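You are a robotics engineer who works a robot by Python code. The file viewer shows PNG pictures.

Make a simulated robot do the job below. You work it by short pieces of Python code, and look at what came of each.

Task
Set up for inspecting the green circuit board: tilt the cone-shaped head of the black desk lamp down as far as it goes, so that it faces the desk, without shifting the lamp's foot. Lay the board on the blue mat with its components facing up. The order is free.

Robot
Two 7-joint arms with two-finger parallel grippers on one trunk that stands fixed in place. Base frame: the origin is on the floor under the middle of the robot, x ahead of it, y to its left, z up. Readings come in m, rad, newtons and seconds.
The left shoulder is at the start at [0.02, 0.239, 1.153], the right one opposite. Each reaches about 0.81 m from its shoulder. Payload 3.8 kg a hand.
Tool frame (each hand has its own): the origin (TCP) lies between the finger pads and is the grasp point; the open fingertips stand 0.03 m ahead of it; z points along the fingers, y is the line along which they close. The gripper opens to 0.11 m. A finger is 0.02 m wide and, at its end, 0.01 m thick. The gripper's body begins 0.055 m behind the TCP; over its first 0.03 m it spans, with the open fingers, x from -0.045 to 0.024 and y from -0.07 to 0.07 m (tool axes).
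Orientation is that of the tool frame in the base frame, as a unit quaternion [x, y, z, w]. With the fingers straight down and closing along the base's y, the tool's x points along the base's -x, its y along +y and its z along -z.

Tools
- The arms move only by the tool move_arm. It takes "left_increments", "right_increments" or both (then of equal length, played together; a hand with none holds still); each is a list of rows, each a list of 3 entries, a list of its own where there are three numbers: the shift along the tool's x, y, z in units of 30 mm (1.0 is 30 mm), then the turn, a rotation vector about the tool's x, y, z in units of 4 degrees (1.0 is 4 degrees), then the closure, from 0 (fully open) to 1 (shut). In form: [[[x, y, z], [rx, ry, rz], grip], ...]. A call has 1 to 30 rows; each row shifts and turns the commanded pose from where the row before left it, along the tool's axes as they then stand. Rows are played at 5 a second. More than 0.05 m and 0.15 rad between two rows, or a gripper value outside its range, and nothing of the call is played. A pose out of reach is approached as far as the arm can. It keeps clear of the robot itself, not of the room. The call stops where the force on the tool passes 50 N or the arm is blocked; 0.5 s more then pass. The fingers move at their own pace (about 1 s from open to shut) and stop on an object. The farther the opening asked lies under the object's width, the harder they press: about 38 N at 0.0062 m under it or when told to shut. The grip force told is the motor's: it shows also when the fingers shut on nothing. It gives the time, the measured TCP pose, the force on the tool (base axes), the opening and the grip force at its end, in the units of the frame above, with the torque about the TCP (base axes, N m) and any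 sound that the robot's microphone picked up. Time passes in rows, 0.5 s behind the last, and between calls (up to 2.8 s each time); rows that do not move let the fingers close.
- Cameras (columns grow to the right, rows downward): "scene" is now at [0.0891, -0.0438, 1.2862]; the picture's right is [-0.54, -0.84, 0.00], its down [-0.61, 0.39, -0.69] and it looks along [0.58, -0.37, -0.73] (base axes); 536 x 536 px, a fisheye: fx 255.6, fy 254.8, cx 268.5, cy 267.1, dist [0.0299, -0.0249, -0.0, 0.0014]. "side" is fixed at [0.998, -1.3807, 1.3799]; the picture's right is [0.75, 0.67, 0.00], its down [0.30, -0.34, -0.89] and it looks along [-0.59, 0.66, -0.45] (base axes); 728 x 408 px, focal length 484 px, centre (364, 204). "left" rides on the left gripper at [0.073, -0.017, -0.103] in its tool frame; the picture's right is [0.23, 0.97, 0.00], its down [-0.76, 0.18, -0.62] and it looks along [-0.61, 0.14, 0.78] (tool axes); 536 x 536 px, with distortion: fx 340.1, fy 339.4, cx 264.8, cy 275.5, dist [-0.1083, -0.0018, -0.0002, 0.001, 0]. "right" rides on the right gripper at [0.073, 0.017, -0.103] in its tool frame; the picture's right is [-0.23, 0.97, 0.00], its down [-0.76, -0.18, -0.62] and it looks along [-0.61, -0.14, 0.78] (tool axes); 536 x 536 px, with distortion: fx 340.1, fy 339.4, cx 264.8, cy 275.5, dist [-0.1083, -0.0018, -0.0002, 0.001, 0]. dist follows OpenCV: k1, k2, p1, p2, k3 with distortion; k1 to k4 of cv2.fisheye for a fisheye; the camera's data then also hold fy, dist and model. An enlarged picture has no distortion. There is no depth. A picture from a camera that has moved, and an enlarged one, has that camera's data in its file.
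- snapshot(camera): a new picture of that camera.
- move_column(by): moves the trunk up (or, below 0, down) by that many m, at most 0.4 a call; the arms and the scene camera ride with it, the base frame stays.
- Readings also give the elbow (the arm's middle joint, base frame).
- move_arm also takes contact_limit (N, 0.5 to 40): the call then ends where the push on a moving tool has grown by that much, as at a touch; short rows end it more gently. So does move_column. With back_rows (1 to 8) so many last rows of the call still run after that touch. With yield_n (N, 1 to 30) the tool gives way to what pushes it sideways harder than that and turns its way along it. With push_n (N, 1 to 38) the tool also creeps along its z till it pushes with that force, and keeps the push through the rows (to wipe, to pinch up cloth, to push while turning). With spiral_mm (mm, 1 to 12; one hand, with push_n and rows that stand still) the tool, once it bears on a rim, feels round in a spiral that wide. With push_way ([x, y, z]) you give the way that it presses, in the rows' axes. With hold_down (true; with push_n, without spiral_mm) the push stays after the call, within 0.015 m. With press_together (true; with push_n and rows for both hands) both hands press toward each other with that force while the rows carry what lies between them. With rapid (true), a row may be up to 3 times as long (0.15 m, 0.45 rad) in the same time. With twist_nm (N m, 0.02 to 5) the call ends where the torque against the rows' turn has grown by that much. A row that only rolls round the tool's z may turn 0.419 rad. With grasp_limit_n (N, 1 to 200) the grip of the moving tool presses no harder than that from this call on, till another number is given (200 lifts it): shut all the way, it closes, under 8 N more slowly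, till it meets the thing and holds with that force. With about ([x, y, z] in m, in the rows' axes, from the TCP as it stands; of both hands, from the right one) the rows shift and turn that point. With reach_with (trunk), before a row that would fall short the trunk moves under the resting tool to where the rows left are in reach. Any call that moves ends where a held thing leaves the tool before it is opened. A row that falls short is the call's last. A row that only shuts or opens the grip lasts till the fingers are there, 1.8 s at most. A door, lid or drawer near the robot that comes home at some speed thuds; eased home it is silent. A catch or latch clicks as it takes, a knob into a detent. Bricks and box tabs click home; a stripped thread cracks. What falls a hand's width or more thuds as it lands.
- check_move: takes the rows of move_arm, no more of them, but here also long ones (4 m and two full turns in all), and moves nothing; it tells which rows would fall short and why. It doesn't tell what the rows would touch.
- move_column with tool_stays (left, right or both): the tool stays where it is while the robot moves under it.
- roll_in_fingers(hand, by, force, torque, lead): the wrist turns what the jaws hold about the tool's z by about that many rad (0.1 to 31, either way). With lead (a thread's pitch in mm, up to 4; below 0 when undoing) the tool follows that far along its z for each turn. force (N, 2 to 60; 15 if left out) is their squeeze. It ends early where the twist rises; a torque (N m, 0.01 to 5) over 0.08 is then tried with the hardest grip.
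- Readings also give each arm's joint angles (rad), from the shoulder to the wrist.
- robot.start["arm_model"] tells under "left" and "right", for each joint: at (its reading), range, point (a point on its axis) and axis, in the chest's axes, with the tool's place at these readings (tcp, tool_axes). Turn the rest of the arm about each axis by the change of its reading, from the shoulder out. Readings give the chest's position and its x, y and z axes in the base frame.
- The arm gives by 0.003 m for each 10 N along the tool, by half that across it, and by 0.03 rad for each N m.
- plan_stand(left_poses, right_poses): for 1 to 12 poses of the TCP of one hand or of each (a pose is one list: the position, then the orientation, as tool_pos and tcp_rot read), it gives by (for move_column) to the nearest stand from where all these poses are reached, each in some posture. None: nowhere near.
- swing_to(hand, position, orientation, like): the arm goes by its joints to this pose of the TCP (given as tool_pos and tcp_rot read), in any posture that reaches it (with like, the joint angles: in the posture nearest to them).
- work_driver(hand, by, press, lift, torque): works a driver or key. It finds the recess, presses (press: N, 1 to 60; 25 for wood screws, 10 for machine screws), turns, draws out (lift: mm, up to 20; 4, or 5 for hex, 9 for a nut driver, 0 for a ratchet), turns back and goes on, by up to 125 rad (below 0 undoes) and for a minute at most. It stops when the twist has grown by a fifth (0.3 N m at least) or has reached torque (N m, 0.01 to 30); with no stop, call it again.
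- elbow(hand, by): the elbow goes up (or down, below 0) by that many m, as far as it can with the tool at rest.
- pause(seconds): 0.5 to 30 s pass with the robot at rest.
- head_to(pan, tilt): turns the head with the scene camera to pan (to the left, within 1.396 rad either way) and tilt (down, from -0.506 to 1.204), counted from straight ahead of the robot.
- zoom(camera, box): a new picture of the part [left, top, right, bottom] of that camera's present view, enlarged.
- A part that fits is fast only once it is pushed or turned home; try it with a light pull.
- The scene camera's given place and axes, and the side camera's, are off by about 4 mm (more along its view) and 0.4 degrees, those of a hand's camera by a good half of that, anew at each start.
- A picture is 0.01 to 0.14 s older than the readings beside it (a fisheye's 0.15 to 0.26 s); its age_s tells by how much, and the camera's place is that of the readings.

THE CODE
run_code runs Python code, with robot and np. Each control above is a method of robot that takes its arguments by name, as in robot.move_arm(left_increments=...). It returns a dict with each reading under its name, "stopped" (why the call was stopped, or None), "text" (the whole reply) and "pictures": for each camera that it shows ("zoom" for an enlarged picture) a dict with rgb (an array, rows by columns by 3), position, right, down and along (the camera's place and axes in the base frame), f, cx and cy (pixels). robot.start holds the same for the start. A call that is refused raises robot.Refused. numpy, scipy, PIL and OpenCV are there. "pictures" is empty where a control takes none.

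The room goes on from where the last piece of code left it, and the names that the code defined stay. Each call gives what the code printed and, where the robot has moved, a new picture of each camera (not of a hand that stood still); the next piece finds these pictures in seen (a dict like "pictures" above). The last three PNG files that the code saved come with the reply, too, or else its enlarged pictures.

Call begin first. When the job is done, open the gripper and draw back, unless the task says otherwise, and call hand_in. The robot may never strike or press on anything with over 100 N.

Request:
begin()

```text
The code runs in /workdir/runs/start0.
time: 0.0
left_tool_pos: [0.4212, -0.0381, 1.1761]
left_tcp_rot: [-0.001, 1.0, 0.0, 0.0]
left_force: [-0.5, -1.3, 1.4]
left_moment: [0.01, -0.02, 0.02]
left_grip_width: 0.1102
left_gripper_force: 0.1
left_joint angles: [1.864, 0.04, -1.279, 1.292, -1.356, 1.934, -1.808]
left_elbow: [0.3278, 0.2237, 1.2552]
right_tool_pos: [0.2994, -0.3597, 1.1]
right_tcp_rot: [0.0, 1.0, -0.001, 0.0]
right_force: [0.0, -0.1, -0.2]
right_moment: [0.0, 0.02, 0.0]
right_grip_width: 0.1102
right_gripper_force: 0.0
right_joint angles: [1.379, 1.358, -0.86, 2.206, 1.866, -2.011, 0.901]
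right_elbow: [0.1147, -0.5495, 1.157]
trunk travel left (down, up): [-0.25, 0.32]
chest position: [-0.0004, -0.0002, 1.1534]
chest axes: [[1.0, -0.0004, 0.0], [0.0004, 1.0, 0.0], [0.0, 0.0, 1.0]]
head pan, tilt: [-0.567, 0.813]
at 0 s; pictures: scene, right, left, side
```

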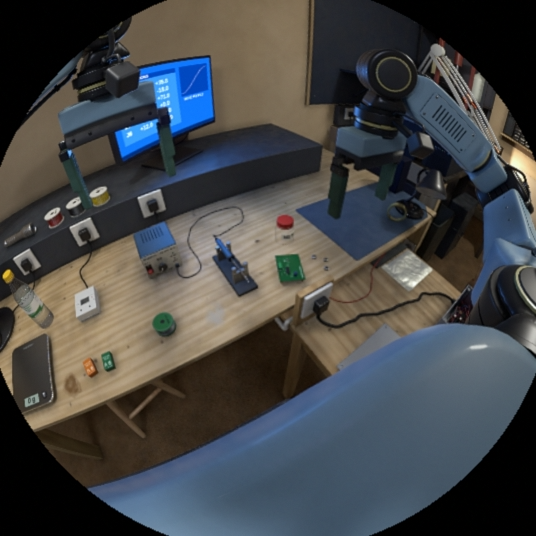

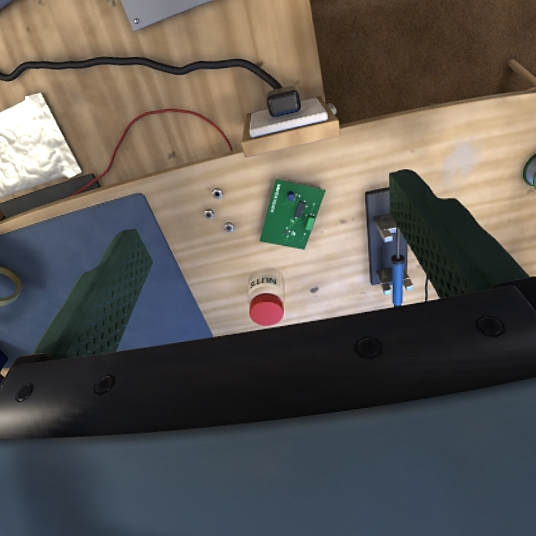

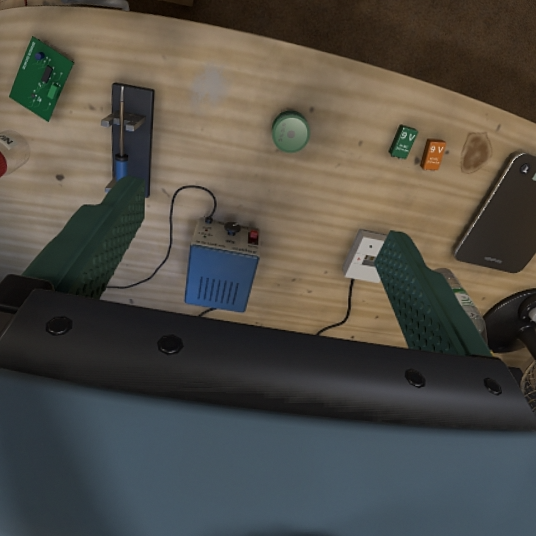

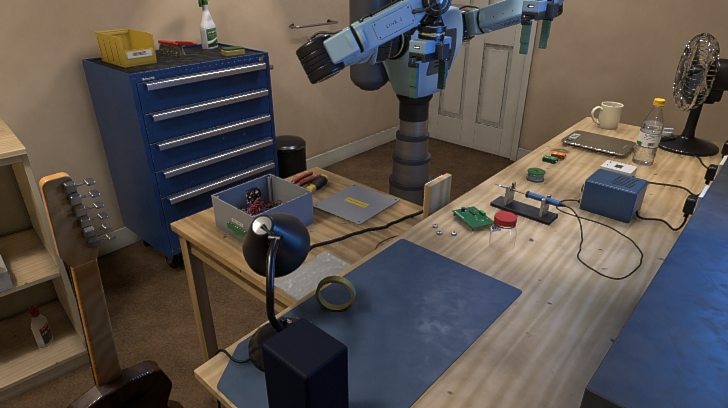

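```python
print(robot.start.keys())
for k,v in robot.start['pictures'].items():
    print(k,{a:(b if a!='rgb' else b.shape) for a,b in v.items()})
print(robot.start['arm_model'])
z1=robot.zoom(camera='side',box=[190,190,390,408])
z2=robot.zoom(camera='right',box=[230,160,350,280])
z3=robot.zoom(camera='scene',box=[350,130,470,250])
```

```text
dict_keys(['stopped', 'text', 'time', 'left_tool_pos', 'left_tcp_rot', 'left_force', 'left_moment', 'left_grip_width', 'left_gripper_force', 'left_joint angles', 'left_elbow', 'right_tool_pos', 'right_tcp_rot', 'right_force', 'right_moment', 'right_grip_width', 'right_gripper_force', 'right_joint angles', 'right_elbow', 'trunk travel left (down, up)', 'chest position', 'chest axes', 'head pan, tilt', 'pictures', 'arm_model'])
scene {'position': array([ 0.0891, -0.0438,  1.2862]), 'right': array([-0.5382, -0.8428,  0.    ]), 'down': array([-0.6128,  0.3913, -0.6866]), 'along': array([ 0.5787, -0.3695, -0.727 ]), 'f': 255.6, 'cx': 268.5, 'cy': 267.1, 'fy': 254.8, 'dist': array([ 0.0299, -0.0249, -0.    ,  0.0014]), 'model': 'fisheye', 'age_s': 0.209, 'rgb': (536, 536, 3)}
right {'position': array([ 0.2261, -0.3422,  1.2014]), 'right': array([ 2.289e-01,  9.735e-01, -1.000e-04]), 'down': array([ 0.7623, -0.1792,  0.6219]), 'along': array([ 0.6054, -0.1425, -0.7831]), 'f': 340.1, 'cx': 264.8, 'cy': 275.5, 'fy': 339.4, 'dist': array([-0.1083, -0.0018, -0.0002,  0.001 ,  0.    ]), 'model': 'radial', 'age_s': 0.021, 'rgb': (536, 536, 3)}
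left {'position': array([ 0.346 , -0.055 ,  1.2779]), 'right': array([-2.265e-01,  9.740e-01, -2.000e-04]), 'down': array([0.7627, 0.1775, 0.6218]), 'along': array([ 0.6057,  0.1407, -0.7831]), 'f': 340.1, 'cx': 264.8, 'cy': 275.5, 'fy': 339.4, 'dist': array([-0.1083, -0.0018, -0.0002,  0.001 ,  0.    ]), 'model': 'radial', 'age_s': 0.019, 'rgb': (536, 536, 3)}
side {'position': array([ 0.998 , -1.3807,  1.3799]), 'right': array([0.7454, 0.6666, 0.    ]), 'down': array([ 0.3025, -0.3383, -0.8911]), 'along': array([-0.594 ,  0.6643, -0.4538]), 'f': 484.4, 'cx': 364.0, 'cy': 204.0, 'age_s': 0.089, 'rgb': (408, 728, 3)}
{'left': {'at': [1.86436, 0.04067, -1.2795, 1.29119, -1.35647, 1.93348, -1.80868], 'range': [[-1.15192, 2.96706], [-0.40143, 2.56563], [-2.56563, 2.56563], [0.03491, 2.51327], [-2.86234, 2.86234], [-2.00713, 2.00713], [-3.00197, 3.00197]], 'point': [[0.02, 0.1698, 0.0], [0.02, 0.2388, 0.0], [0.1125, 0.2427, 0.028], [0.327, 0.2236, 0.1017], [0.3755, 0.1461, 0.1413], [0.42, -0.0378, 0.2131], [0.42, -0.0378, 0.1581]], 'axis': [[0.0, -1.0, 0.0], [-0.2893, 0.0, 0.9572], [-0.9564, -0.0407, -0.2891], [0.2883, -0.2869, -0.9136], [-0.22, 0.9087, -0.3548], [0.9719, 0.2353, 0.0], [0.0, 0.0, 1.0]], 'slides': [False, False, False, False, False, False, False], 'tcp': [0.42, -0.0378, 0.0231], 'tool_axes': [[-1.0, 0.0003, 0.0], [0.0003, 1.0, 0.0], [0.0, 0.0, -1.0]]}, 'right': {'at': [1.37864, 1.35717, -0.86062, 2.2061, 1.86593, -2.0101, 0.90094], 'range': [[-1.15192, 2.96706], [-0.40143, 2.56563], [-2.56563, 2.56563], [0.03491, 2.51327], [-2.86234, 2.86234], [-2.00713, 2.00713], [-3.00197, 3.00197]], 'point': [[0.02, -0.1698, 0.0], [0.02, -0.2388, 0.0], [0.0401, -0.3333, -0.0039], [0.1123, -0.5491, 0.0017], [0.1857, -0.502, 0.05], [0.2995, -0.3585, 0.136], [0.2995, -0.3585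, 0.081]], 'axis': [[0.0, -1.0, 0.0], [-0.191, 0.0, -0.9816], [0.2081, -0.9773, -0.0405], [-0.4806, -0.1382, 0.866], [0.5622, 0.7093, 0.4252], [0.7837, -0.6212, -0.0001], [-0.0001, 0.0, -1.0]], 'slides': [False, False, False, False, False, False, False], 'tcp': [0.2995, -0.3585, -0.054], 'tool_axes': [[-1.0, 0.0004, 0.0001], [0.0004, 1.0, 0.0], [-0.0001, 0.0, -1.0]]}}
at 0 s; pictures: 002_zoom.png, 003_zoom.png, 004_zoom.png
```

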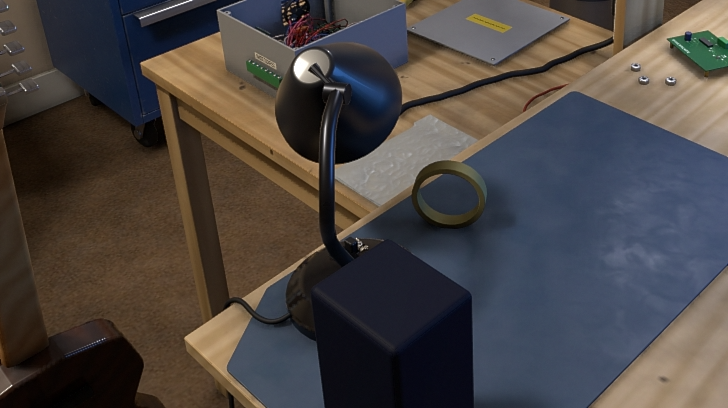

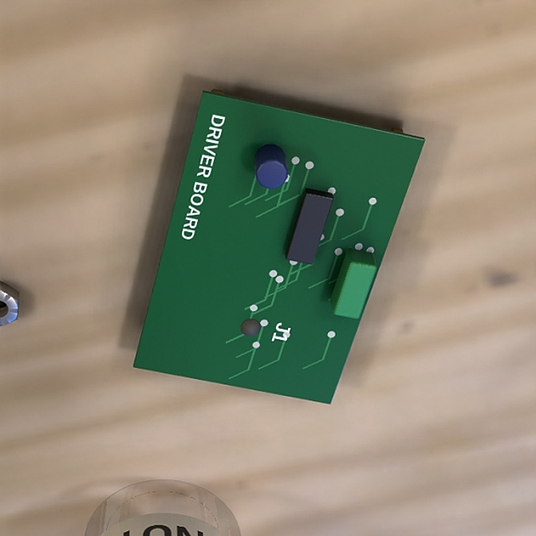

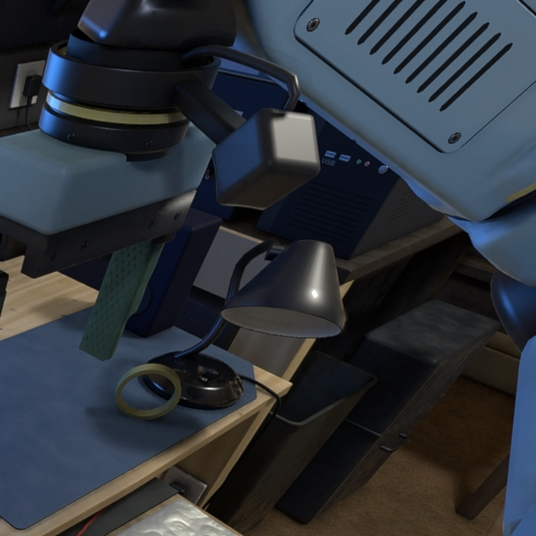

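```python
import cv2
from scipy.spatial.transform import Rotation as Rot
from PIL import Image, ImageDraw
np.set_printoptions(precision=4,suppress=True)
def Kof(c): return np.array([[c['f'],0,c['cx']],[0,c.get('fy',c['f']),c['cy']],[0,0,1.]])
def ray(c,u,v):
    m=c.get('model')
    p=np.array([[[u,v]]],float)
    if m=='fisheye': x,y=cv2.fisheye.undistortPoints(p,Kof(c),np.array(c['dist'],float))[0,0]
    elif m=='radial': x,y=cv2.undistortPointsIter(p,Kof(c),np.array(c['dist'],float),None,None,(3,100,1e-9))[0,0]
    else: x,y=(u-c['cx'])/c['f'],(v-c['cy'])/c.get('fy',c['f'])
    d=x*np.array(c['right'])+y*np.array(c['down'])+np.array(c['along'])
    return np.array(c['position']),d/np.linalg.norm(d)
def proj(c,P):
    P=np.atleast_2d(np.array(P,float))-c['position']
    Q=np.stack([P@c['right'],P@c['down'],P@c['along']],1)
    m=c.get('model')
    if m=='fisheye': return cv2.fisheye.projectPoints(Q[None],np.zeros(3),np.zeros(3),Kof(c),np.array(c['dist'],float))[0][0]
    return cv2.projectPoints(Q,np.zeros(3),np.zeros(3),Kof(c),np.array(c['dist'],float) if m=='radial' else None)[0][:,0]
def onz(c,u,v,z):
    o,d=ray(c,u,v); return o+d*(z-o[2])/d[2]
def tri(*obs):
    A=np.zeros((3,3));b=np.zeros(3);R=[]
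    for c,u,v in obs:
        o,d=ray(c,u,v);M=np.eye(3)-np.outer(d,d);A+=M;b+=M@o;R.append((o,M))
    p=np.linalg.solve(A,b)
    return p,np.array([np.linalg.norm(M@(p-o)) for o,M in R])
Z=lambda r:r['pictures']['zoom']
print({a:(b if a!='rgb' else b.shape) for a,b in Z(z1).items()})
z4=robot.zoom(camera='side',box=[430,180,530,260])
z5=robot.zoom(camera='left',box=[0,25,100,125])
z6=robot.zoom(camera='scene',box=[265,240,325,300])
S0=robot.start['pictures']
```

```text
{'position': array([ 0.998 , -1.3807,  1.3799]), 'right': array([0.7454, 0.6666, 0.    ]), 'down': array([ 0.3025, -0.3383, -0.8911]), 'along': array([-0.594 ,  0.6643, -0.4538]), 'f': 906.6, 'cx': 502.5, 'cy': 26.2, 'age_s': 0.089, 'rgb': (408, 728, 3)}
at 0 s; pictures: 005_zoom.png, 006_zoom.png, 007_zoom.png
```

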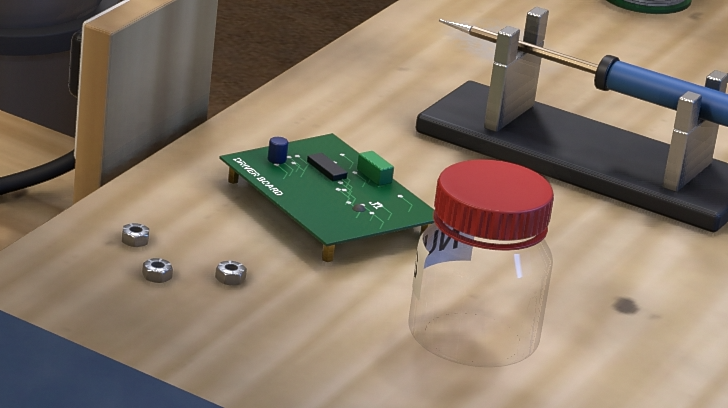

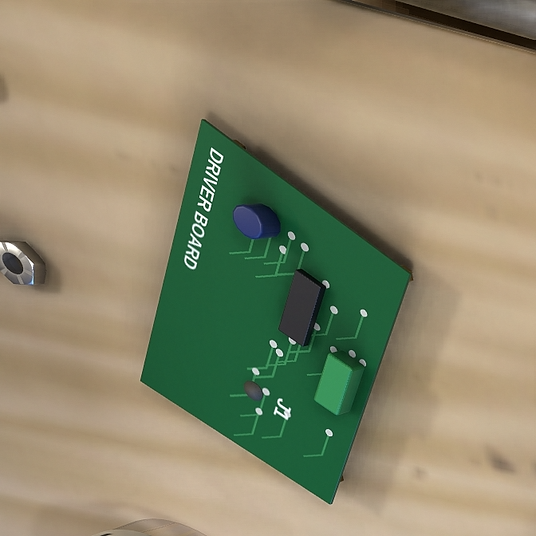

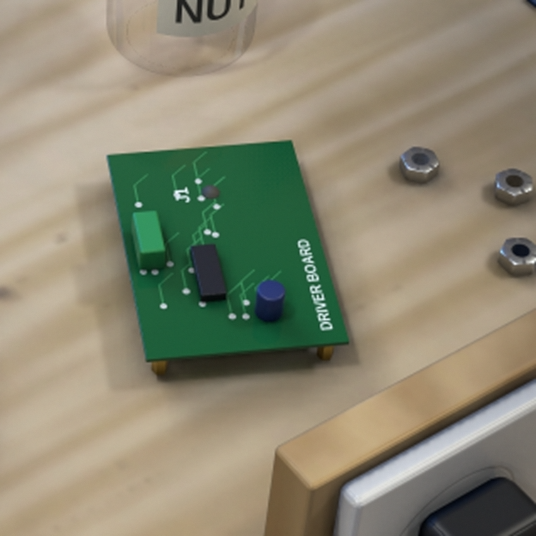

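```python
cR,cS,cL,cH=Z(z2),Z(z4),Z(z5),Z(z6)
A=tri((cR,203,91),(cS,219,157),(cL,203,119),(cH,349,343));print('A',A)
B=tri((cR,425,138),(cS,333,134),(cL,413,277),(cH,147,361));print('B',B)
C=tri((cR,330,404),(cL,332,504),(cH,107,155));print('C',C)
D=tri((cR,134,367),(cS,331,244),(cL,141,380),(cH,292,140));print('D',D)
for p,q in((A,B),(B,C),(C,D),(D,A)):print(np.linalg.norm(p[0]-q[0]),p[0]-q[0])
print('foot',tri((cS,233,182),(cH,324,359)))
print('nut',tri((cS,230,267),(cL,12,262),(cH,421,160)))
# mat corners
print('mat near-left',tri((S0['side'],402,238),(S0['right'],142,193),(S0['scene'],357,260)))
print('mat far-left',tri((S0['side'],522,291),(S0['scene'],296,209)))
for uv in [(402,238),(522,291),(217,385),(262,360),(336,305)]: print(uv,onz(S0['side'],*uv,0.75))
c1,c3=Z(z1),Z(z3)
print('tape',tri((c1,449,193),(c3,148,391)))
print('hinge',tri((c1,336,91),(c3,275,250)))
print('top',tri((c1,311,65),(c3,311,243)))
```

```text
A (array([ 0.4056, -0.3656,  0.7711]), array([0.0044, 0.0017, 0.0024, 0.0017]))
B (array([ 0.4364, -0.3024,  0.7709]), array([0.0043, 0.002 , 0.0027, 0.0009]))
C (array([ 0.53  , -0.3489,  0.7646]), array([0.0014, 0.0017, 0.0023]))
D (array([ 0.4961, -0.4089,  0.7714]), array([0.0045, 0.0027, 0.0021, 0.0008]))
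0.07023482999967744 [-0.0308 -0.0631  0.0002]
0.1046262442104971 [-0.0935  0.0465  0.0064]
0.06920698904709031 [ 0.0339  0.06   -0.0068]
0.10031530392122129 [ 0.0905 -0.0433  0.0003]
foot (array([ 0.4132, -0.3606,  0.7588]), array([0.0004, 0.0004]))
nut (array([ 0.4667, -0.4469,  0.765 ]), array([0.0014, 0.0011, 0.0004]))
mat near-left (array([ 0.3842, -0.5533,  0.7629]), array([0.0005, 0.0042, 0.0045]))
mat far-left (array([ 0.6999, -0.5544,  0.7624]), array([0.0004, 0.0004]))
(402, 238) [ 0.3706 -0.5355  0.75  ]
(522, 291) [ 0.6937 -0.5383  0.75  ]
(217, 385) [ 0.4318 -1.112   0.75  ]
(262, 360) [ 0.4423 -1.0278  0.75  ]
(336, 305) [ 0.4327 -0.8339  0.75  ]
tape (array([ 0.4546, -0.8513,  0.7997]), array([0.0033, 0.0033]))
hinge (array([ 0.4382, -0.9662,  0.9652]), array([0.006, 0.006]))
top (array([ 0.4089, -0.9701,  0.9823]), array([0.005, 0.005]))
at 0 s; pictures: none, as the robot has not moved
```

```python
r=robot.head_to(pan=-1.15,tilt=0.45)
print(r['text'])
s=robot.snapshot(camera='scene')
c=s['pictures']['scene']; 
uv=proj(c,[0.43,-0.98,0.88])[0];print(uv)
z7=robot.zoom(camera='scene',box=[int(uv[0]-50),int(uv[1]-50),int(uv[0]+50),int(uv[1]+50)])
z8=robot.zoom(camera='side',box=[215,200,340,290])
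z9=robot.zoom(camera='side',box=[200,290,340,390])
```

```text
time: 1.4
left_tool_pos: [0.4199, -0.0366, 1.1759]
left_tcp_rot: [-0.001, 1.0, 0.0, 0.0]
left_force: [0.2, -0.5, 0.5]
left_moment: [-0.03, 0.0, 0.02]
left_grip_width: 0.1102
left_gripper_force: 0.1
left_joint angles: [1.864, 0.042, -1.279, 1.292, -1.356, 1.934, -1.808]
left_elbow: [0.3273, 0.2254, 1.2552]
right_tool_pos: [0.2996, -0.3592, 1.1002]
right_tcp_rot: [0.0, 1.0, -0.001, 0.0]
right_force: [-0.4, 0.8, 0.5]
right_moment: [0.0, 0.01, -0.01]
right_grip_width: 0.1102
right_gripper_force: 0.1
right_joint angles: [1.379, 1.356, -0.86, 2.206, 1.866, -2.011, 0.902]
right_elbow: [0.1116, -0.5498, 1.1561]
trunk travel left (down, up): [-0.25, 0.32]
chest position: [-0.0004, 0.0001, 1.1534]
chest axes: [[1.0, 0.0, 0.0], [0.0, 1.0, 0.0], [0.0, 0.0, 1.0]]
head pan, tilt: [-1.15, 0.449]
[275.0947 260.9887]
at 1 s; pictures: scene, side, 010_zoom.png, 011_zoom.png, 012_zoom.png
```

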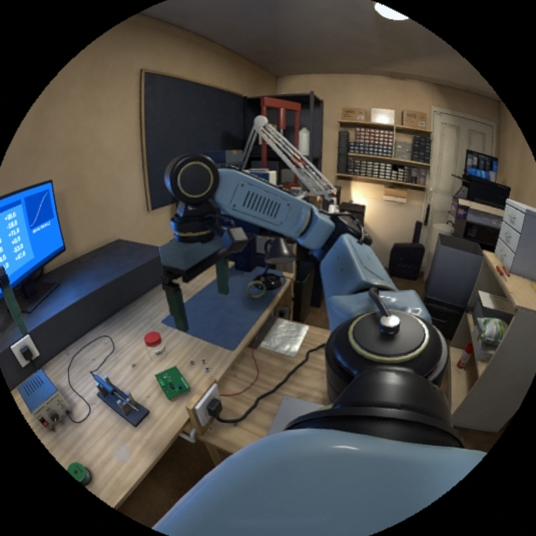

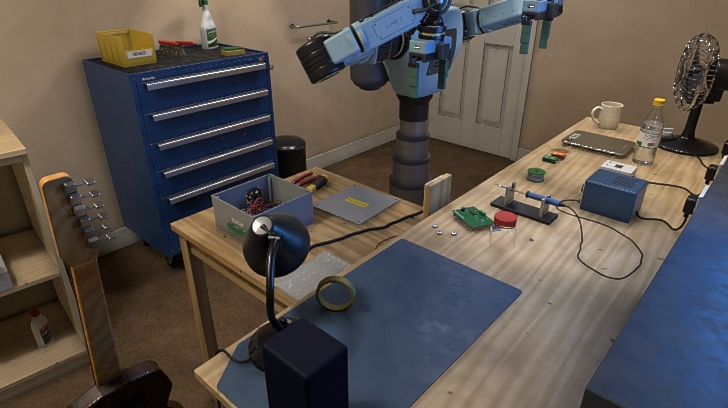

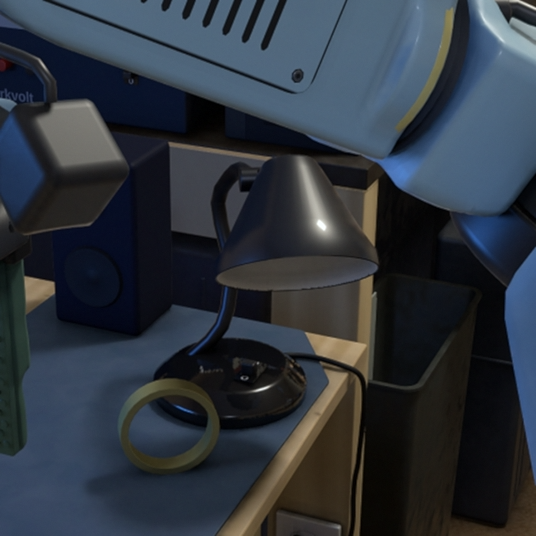

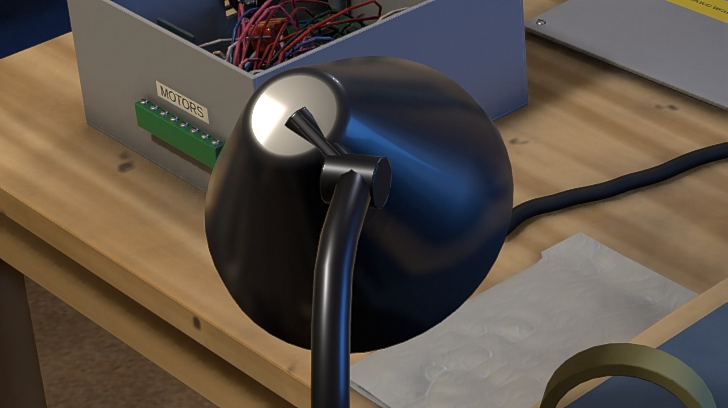

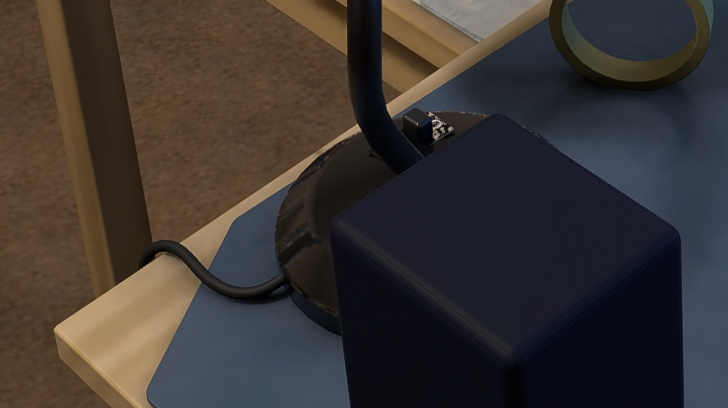

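```python
print('post',tri((S0['side'],425,183),(S0['right'],244,156)),tri((S0['side'],451,174),(S0['right'],339,137)))
print('jar',tri((cS,494,183),(S0['right'],267,310)))
for uv in [(136,232),(157,267),(230,269)]: print('nut',onz(cS,*uv,0.764))
for uv in [(416,125),(470,85),(720,215)]: print('stand',onz(cS,*uv,0.765))
last={}
def upd(r):
    last.update({k:v for k,v in r.items() if k!='pictures'}); return r
upd(r)
def pose(h='right'):
    return np.array(last[h+'_tool_pos'],float),Rot.from_quat(last[h+'_tcp_rot'])
def rows_to(p0,R0,p1,R1,g,step=0.025,astep=0.1,n=None):
    dp=np.array(p1)-p0; rv=(R0.inv()*R1).as_rotvec()
    if n is None: n=int(max(1,np.ceil(np.linalg.norm(dp)/step),np.ceil(np.linalg.norm(rv)/astep)))
    rows=[];R=R0
    for i in range(n):
        rows.append([list(map(float,R.inv().apply(dp/n)/0.03)),list(map(float,rv/n/np.radians(4))),float(g)])
        R=R*Rot.from_rotvec(rv/n)
    return rows
def brief(r,h='right'):
    print('t',r['time'],'stop',r['stopped'],'pos',r[h+'_tool_pos'],'rot',r[h+'_tcp_rot'],'F',r[h+'_force'],'M',r[h+'_moment'],'w',r[h+'_grip_width'],'gf',r[h+'_gripper_force'],'elb',r[h+'_elbow'],'chest',r['chest position'])
    ex=[l for l in r['text'].split('\n') if not l.startswith(('time','left_','right_','trunk','chest','head'))]
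    if ex: print('  ',ex)
def go(p1,R1=None,g=0,h='right',step=0.025,astep=0.1,n=None,**kw):
    p0,R0=pose(h)
    if R1 is None:R1=R0
    rows=rows_to(p0,R0,p1,R1,g,step,astep,n)
    for i in range(0,len(rows),30):
        r=upd(robot.move_arm(**{h+'_increments':rows[i:i+30]},**kw)); brief(r,h)
        if r['stopped']:break
    return r
def chk(p1,R1=None,g=0,h='right',n=10):
    p0,R0=pose(h)
    if R1 is None:R1=R0
    r=robot.check_move(**{h+'_increments':rows_to(p0,R0,p1,R1,g,n=n)}); print(r['text']); return r
def Rzy(z,y):
    z=np.array(z,float);z/=np.linalg.norm(z);y=np.array(y,float);y-=z*(y@z);y/=np.linalg.norm(y)
    return Rot.from_matrix(np.stack([np.cross(y,z),y,z],1))
Rb=Rzy([0,0,-1],[0.438,0.899,0])
chk([0.467,-0.356,0.95],Rb)
chk([0.467,-0.356,0.792],Rb)
```

```text
post (array([ 0.3371, -0.3933,  0.844 ]), array([0.0029, 0.0029])) (array([ 0.3458, -0.2885,  0.8377]), array([0.0023, 0.0023]))
jar (array([ 0.5766, -0.4181,  0.8381]), array([0.0044, 0.0044]))
nut [ 0.4101 -0.4476  0.764 ]
nut [ 0.4377 -0.4698  0.764 ]
nut [ 0.4656 -0.4475  0.764 ]
stand [ 0.4578 -0.2481  0.765 ]
stand [ 0.456 -0.183  0.765]
stand [ 0.6235 -0.2356  0.765 ]
every row is in reach
every row is in reach
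at 1 s; pictures: scene, side
```

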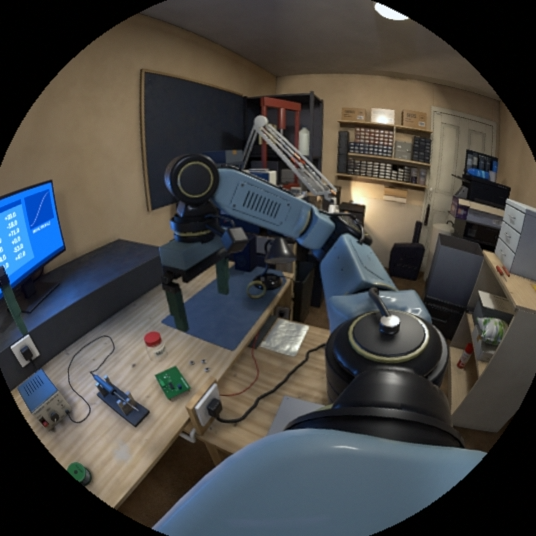

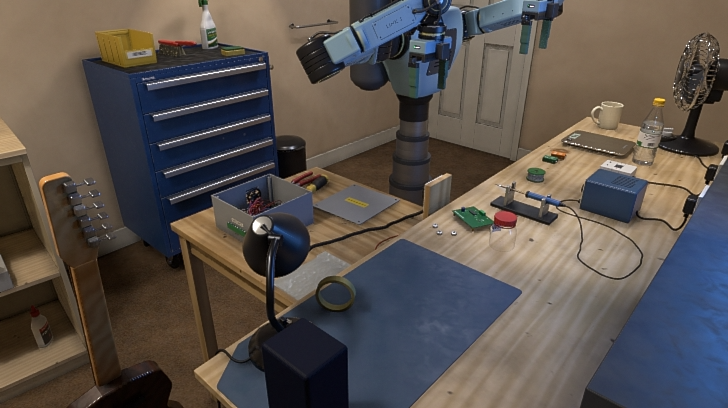

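```python
r=go([0.467,-0.356,0.90],Rb,g=0)
r=upd(robot.head_to(pan=-0.75,tilt=0.75))
```

```text
t 4.0 stop None pos [0.4659, -0.3512, 0.9001] rot [0.223, 0.975, 0.001, -0.002] F [0.1, -0.2, 0.3] M [0.0, -0.01, -0.01] w 0.1102 gf 0.0 elb [0.1995, -0.4948, 1.0728] chest [-0.0003, 0.0002, 1.1534]
   ["right joints allow a turn about the tool's z of: [1.92, -4.014]"]
at 5 s; pictures: scene, right, side
```

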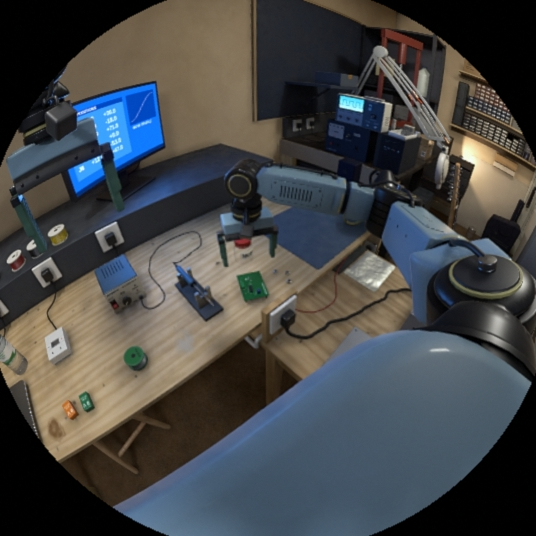

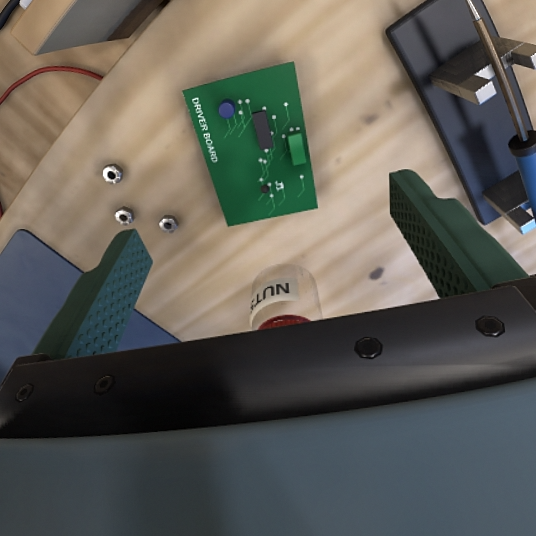

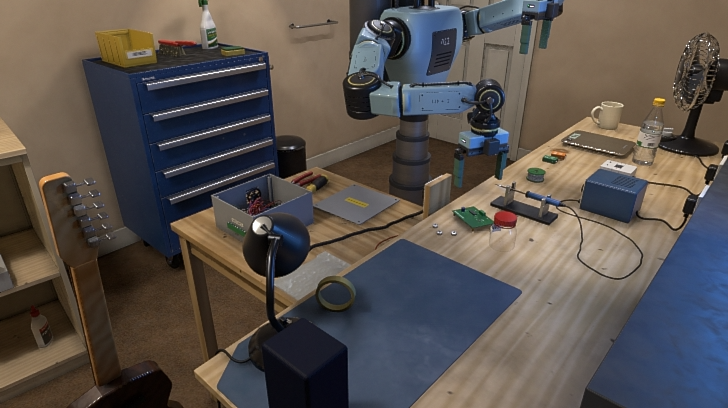

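```python
print(last['right_tool_pos'],last['right_tcp_rot'])
za=Z(robot.zoom(camera='right',box=[160,50,340,230]))
print(za['position'],za['f'])
for P in (A,B,C,D): print(proj(za,P[0]))
```

```text
[0.4647, -0.3519, 0.9] [0.222, 0.975, 0.001, -0.002]
[ 0.4065 -0.3061  1.0019] 926.6
[[ 99.1439 138.3222]]
[[415.4586  52.5362]]
[[469.1258 478.8817]]
[[229.8103 526.5574]]
at 5 s; pictures: 020_zoom.png
```

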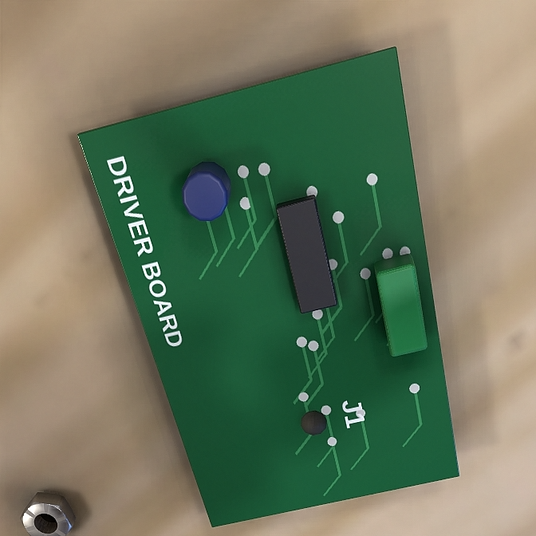

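```python
uvs=[(78,134),(396,47),(459,476),(212,527)]
for z in (0.768,0.771,0.774):
    P=np.array([onz(za,*uv,z) for uv in uvs]);print(z,P.mean(0),[round(np.linalg.norm(P[i]-P[(i+1)%4]),4) for i in range(4)],P[3]-P[0],P[2]-P[1])
print(tri((za,78,134),(cR,203,91)),tri((za,396,47),(cR,425,138)),tri((za,459,476),(cR,330,404)),tri((za,212,527),(cR,134,367)))
print(tri((za,78,134),(cS,219,157)),tri((za,396,47),(cS,333,134)),tri((za,212,527),(cS,331,244)))
print(tri((za,78,134),(cL,203,119)),tri((za,396,47),(cL,413,277)),tri((za,212,527),(cL,141,380)))
```

```text
0.768 [ 0.4638 -0.3597  0.768 ] [np.float64(0.0716), np.float64(0.1026), np.float64(0.0717), np.float64(0.1026)] [ 0.0922 -0.0451  0.    ] [ 0.0922 -0.045   0.    ]
0.771 [ 0.4631 -0.359   0.771 ] [np.float64(0.0707), np.float64(0.1013), np.float64(0.0708), np.float64(0.1013)] [ 0.091  -0.0445  0.    ] [ 0.091  -0.0444  0.    ]
0.774 [ 0.4624 -0.3583  0.774 ] [np.float64(0.0697), np.float64(0.1), np.float64(0.0699), np.float64(0.1)] [ 0.0898 -0.044   0.    ] [ 0.0899 -0.0438  0.    ]
(array([ 0.4023, -0.3687,  0.772 ]), array([0.0004, 0.0004])) (array([ 0.4331, -0.3054,  0.7712]), array([0.0004, 0.0004])) (array([ 0.5246, -0.3497,  0.7702]), array([0.0002, 0.0002])) (array([ 0.4926, -0.4124,  0.7727]), array([0.0001, 0.0001]))
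(array([ 0.4041, -0.3668,  0.7736]), array([0.0022, 0.0022])) (array([ 0.435 , -0.3038,  0.773 ]), array([0.0025, 0.0025])) (array([ 0.4952, -0.4103,  0.7736]), array([0.0034, 0.0034]))
(array([ 0.4049, -0.3693,  0.7636]), array([0.0032, 0.0032])) (array([ 0.4368, -0.3046,  0.7618]), array([0.0027, 0.0027])) (array([ 0.5046, -0.427 ,  0.7413]), array([0.0004, 0.0004]))
at 5 s; pictures: none, as the robot has not moved
```

```python
Rb=Rzy([0,0,-1],[0.439,0.898,0])
r=go([0.4625,-0.3585,0.83],Rb,g=0.1,step=0.015)
r=upd(robot.pause(seconds=0.6));brief(r)
```

```text
t 6.6 stop None pos [0.4636, -0.3613, 0.828] rot [0.228, 0.974, -0.001, 0.002] F [0.3, -0.7, -1.0] M [0.01, -0.02, 0.0] w 0.0991 gf 0.0 elb [0.197, -0.4886, 1.051] chest [-0.0008, -0.0002, 1.1554]
   ["right joints allow a turn about the tool's z of: [2.094, -4.014]"]
t 7.2 stop None pos [0.4635, -0.3611, 0.8283] rot [0.228, 0.974, -0.001, 0.002] F [0.4, 0.0, 0.3] M [0.0, 0.0, -0.02] w 0.0991 gf 0.0 elb [0.197, -0.4886, 1.051] chest [-0.0008, -0.0002, 1.1554]
at 7 s; pictures: scene, right, side
```

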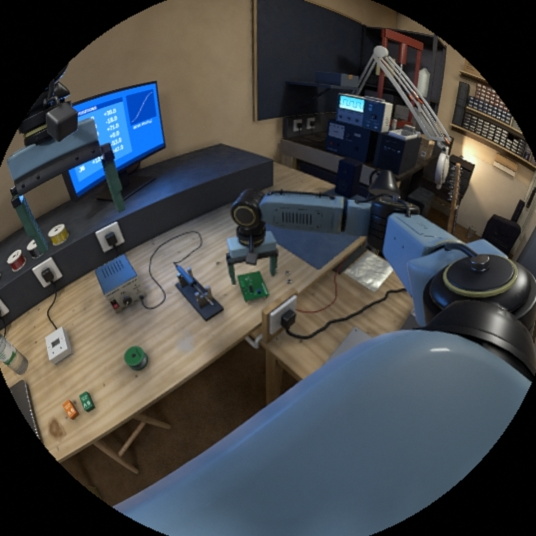

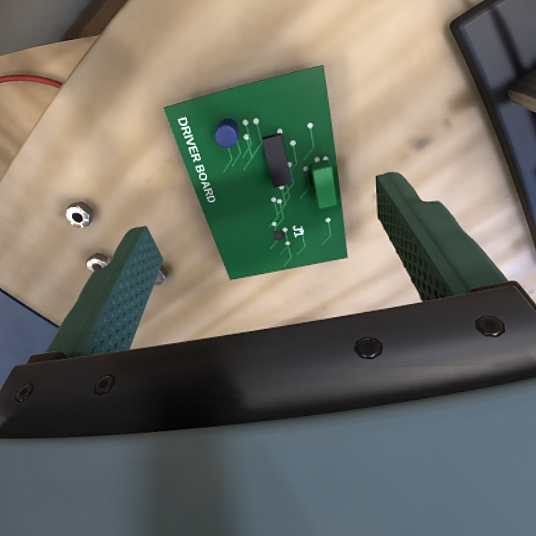

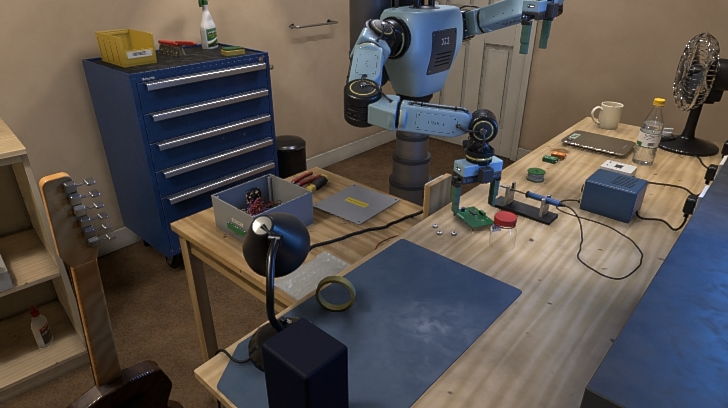

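```python
c=seen['right']
P=np.array([onz(c,*uv,0.773) for uv in [(164,107),(324,65),(347,257),(230,279)]]);print(P.mean(0),[round(np.linalg.norm(P[i]-P[(i+1)%4]),4) for i in range(4)])
r=go([0.4625,-0.359,0.803],Rb,g=0.1,step=0.008,contact_limit=4)
r=go([0.4625,-0.359,0.789],Rb,g=0.1,step=0.0015,contact_limit=3)
```

```text
[ 0.4627 -0.359   0.773 ] [np.float64(0.0703), np.float64(0.0999), np.float64(0.0699), np.float64(0.1001)]
t 8.6 stop None pos [0.465, -0.3584, 0.8031] rot [0.226, 0.974, 0.001, -0.001] F [0.8, -0.3, 0.3] M [-0.02, -0.02, -0.02] w 0.0991 gf 0.0 elb [0.1977, -0.4863, 1.0403] chest [-0.0008, -0.0002, 1.1554]
   ["right joints allow a turn about the tool's z of: [2.094, -4.014]"]
t 11.0 stop None pos [0.461, -0.361, 0.7912] rot [0.226, 0.974, 0.001, -0.001] F [-0.1, 0.0, -0.6] M [0.03, -0.01, -0.01] w 0.0991 gf 0.0 elb [0.1955, -0.4833, 1.036] chest [-0.0008, -0.0002, 1.1554]
   ["right joints allow a turn about the tool's z of: [2.094, -4.014]"]
at 11 s; pictures: scene, right, side
```

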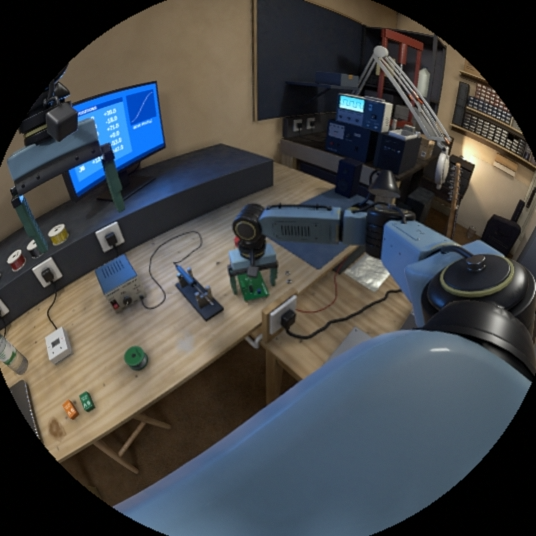

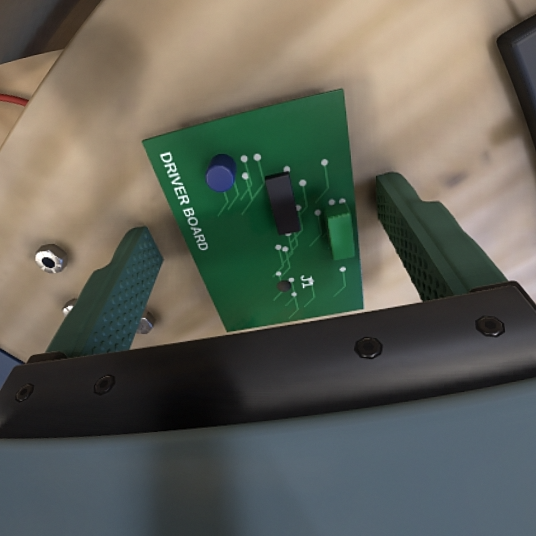

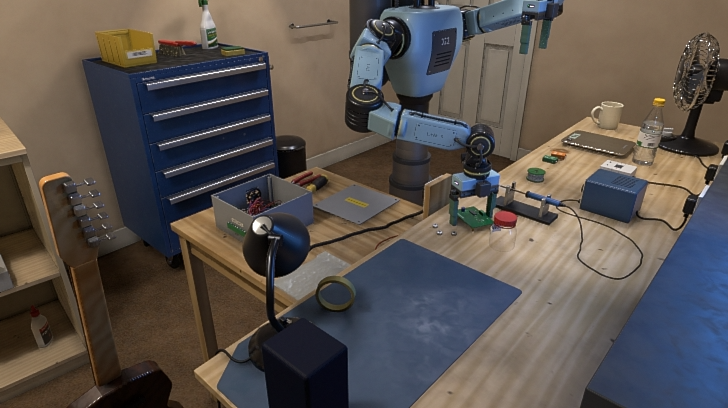

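```python
p,R=pose()
r=go(p+np.array([0.001,0.0015,0.002]),R,g=0.1,n=2)
r=upd(robot.move_arm(right_increments=[[[0,0,0],[0,0,0],0.25]]*2));brief(r)
r=upd(robot.move_arm(right_increments=[[[0,0,0],[0,0,0],1.0]]*5,grasp_limit_n=12));brief(r)
zb=Z(robot.zoom(camera='side',box=[430,180,530,260]))
```

```text
t 11.6 stop None pos [0.4612, -0.3599, 0.7932] rot [0.226, 0.974, 0.001, -0.001] F [0.3, 0.0, 0.4] M [-0.01, -0.02, -0.01] w 0.0991 gf 0.0 elb [0.1961, -0.4853, 1.036] chest [-0.0008, -0.0002, 1.1554]
   ["right joints allow a turn about the tool's z of: [2.094, -4.014]"]
t 12.4 stop None pos [0.461, -0.3598, 0.7933] rot [0.226, 0.974, -0.001, 0.002] F [0.1, 0.0, -0.3] M [0.0, 0.0, 0.02] w 0.0818 gf 0.0 elb [0.1945, -0.4838, 1.0398] chest [-0.0008, -0.0002, 1.1554]
   ["right joints allow a turn about the tool's z of: [2.094, -4.014]"]
t 14.6 stop None pos [0.4609, -0.3598, 0.7933] rot [0.226, 0.974, 0.0, 0.003] F [0.2, 1.3, 0.6] M [0.02, 0.0, -0.03] w 0.0693 gf 11.2 elb [0.1945, -0.4838, 1.0398] chest [-0.0008, -0.0002, 1.1554]
   ["right joints allow a turn about the tool's z of: [2.094, -4.014]"]
at 15 s; pictures: scene, right, side, 030_zoom.png
```

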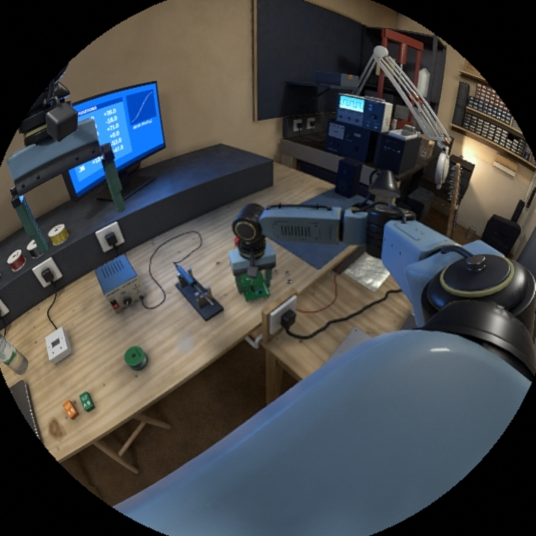

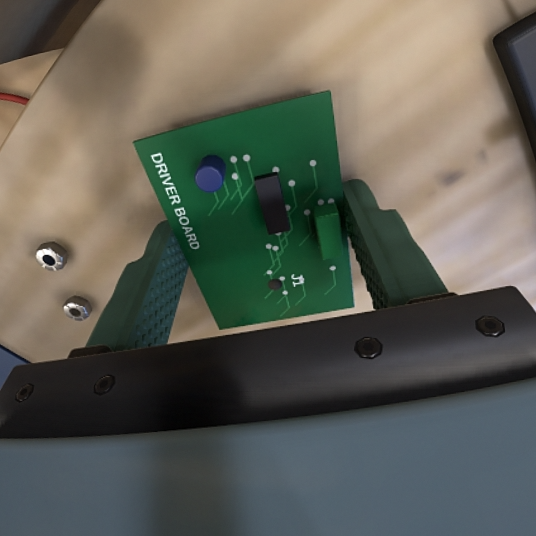

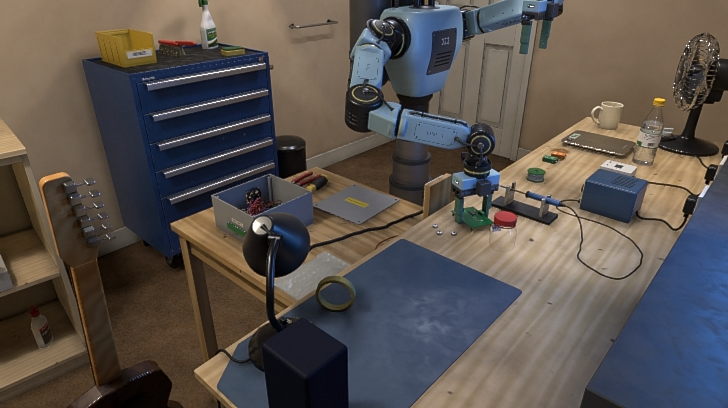

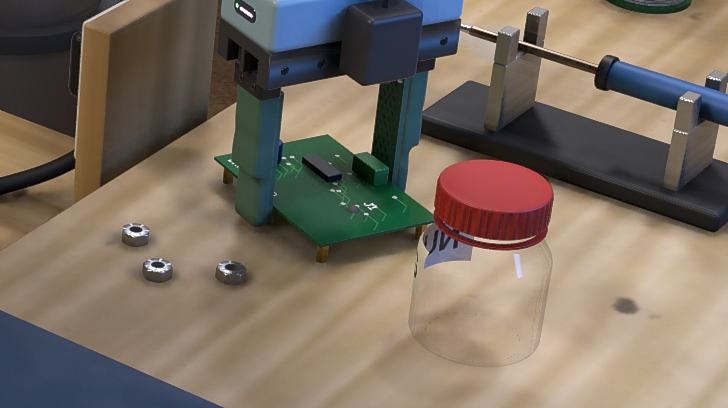

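```python
p,R=pose()
r=go(p+np.array([0,0,0.02]),R,g=1,step=0.005)
r=go([0.455,-0.365,0.92],R,g=1,step=0.015)
Rm=Rzy([0,0,-1],[0.707,0.707,0])
for P in ([0.465,-0.635,0.796],[0.475,-0.645,0.796],[0.47,-0.66,0.796]):
    print(P);chk(P,Rm,g=1)
    print(robot.plan_stand(right_poses=[P+list(Rm.as_quat())])['text'])
```

```text
t 16.1 stop None pos [0.4622, -0.3588, 0.8132] rot [0.228, 0.974, 0.0, 0.003] F [-0.6, -0.2, -1.0] M [0.03, -0.02, 0.01] w 0.0693 gf 10.9 elb [0.194, -0.4869, 1.0468] chest [-0.0008, -0.0002, 1.1554]
   ["right joints allow a turn about the tool's z of: [2.094, -4.014]"]
t 18.0 stop None pos [0.4561, -0.3655, 0.9188] rot [0.224, 0.975, 0.0, 0.001] F [-0.3, -0.5, 0.0] M [0.03, 0.01, 0.01] w 0.0693 gf 10.6 elb [0.1918, -0.5045, 1.0826] chest [-0.0003, 0.0001, 1.1521]
   ["right joints allow a turn about the tool's z of: [1.92, -4.014]"]
[0.465, -0.635, 0.796]
every row is in reach
by: None
[0.475, -0.645, 0.796]
right hand would fall short: row 10 (row 10: the arm is stretched; short by 0.011 m and 0.017 rad; the last pose is in reach with the trunk moved by -0.05 m; with reach_with the robot looks for a place from which the rows are in reach)
by: None
[0.47, -0.66, 0.796]
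right hand would fall short: row 10 (row 10: the arm is stretched; short by 0.019 m and 0.017 rad; the last pose is in reach with the trunk moved by -0.1 m; with reach_with the robot looks for a place from which the rows are in reach)
by: None
at 18 s; pictures: scene, right, side
```

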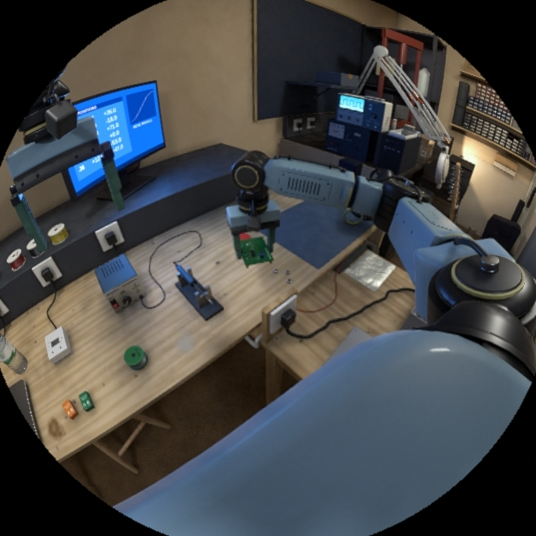

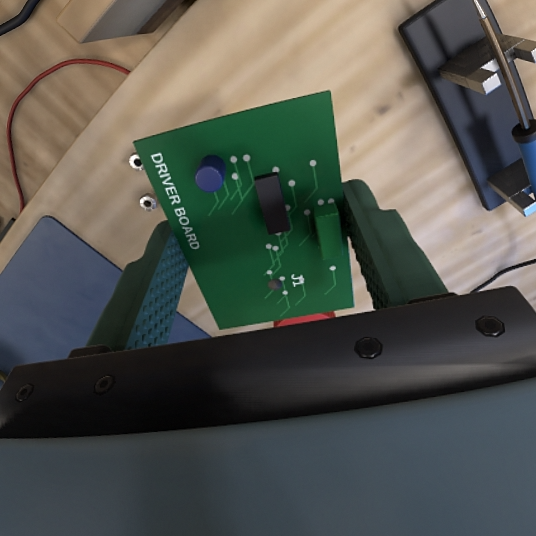

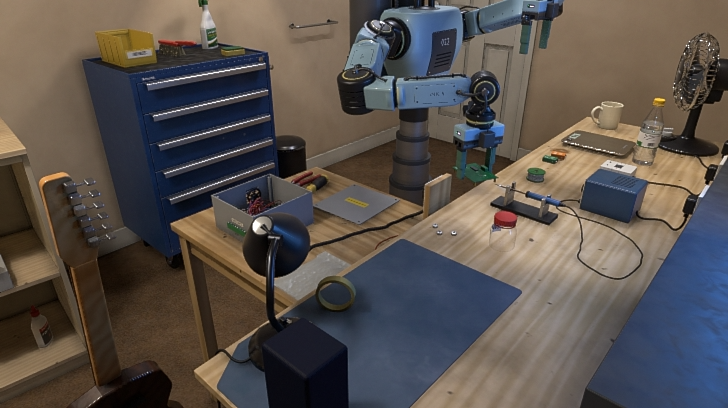

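```python
r=upd(robot.move_column(by=-0.1,tool_stays='right'));brief(r)
Rm=Rzy([0,0,-1],[0.439,0.898,0])
chk([0.465,-0.645,0.796],Rm,g=1)
r=go([0.455,-0.52,0.91],Rm,g=1,step=0.02)
r=go([0.465,-0.645,0.85],Rm,g=1,step=0.02)
```

```text
t 20.0 stop None pos [0.4568, -0.3658, 0.9195] rot [0.224, 0.975, 0.0, 0.001] F [-0.2, 0.3, -0.2] M [-0.01, 0.02, 0.0] w 0.0693 gf 11.3 elb [0.2048, -0.5003, 1.0202] chest [0.0001, -0.0002, 1.0552]
every row is in reach
t 22.0 stop None pos [0.4552, -0.52, 0.9105] rot [0.224, 0.975, 0.0, 0.001] F [0.2, -1.0, -0.2] M [0.0, 0.05, 0.01] w 0.0693 gf 11.0 elb [0.1683, -0.5279, 1.033] chest [-0.0003, 0.0003, 1.0581]
   ["right joints allow a turn about the tool's z of: [2.443, -3.491]"]
t 23.8 stop None pos [0.4657, -0.6441, 0.8481] rot [0.224, 0.975, 0.002, 0.0] F [-0.2, -0.7, -0.3] M [-0.04, 0.03, -0.01] w 0.0693 gf 10.3 elb [0.2021, -0.5052, 1.0233] chest [-0.0004, 0.0002, 1.0581]
   ["right joints allow a turn about the tool's z of: [2.967, -2.967]"]
at 24 s; pictures: scene, right, left, side
```

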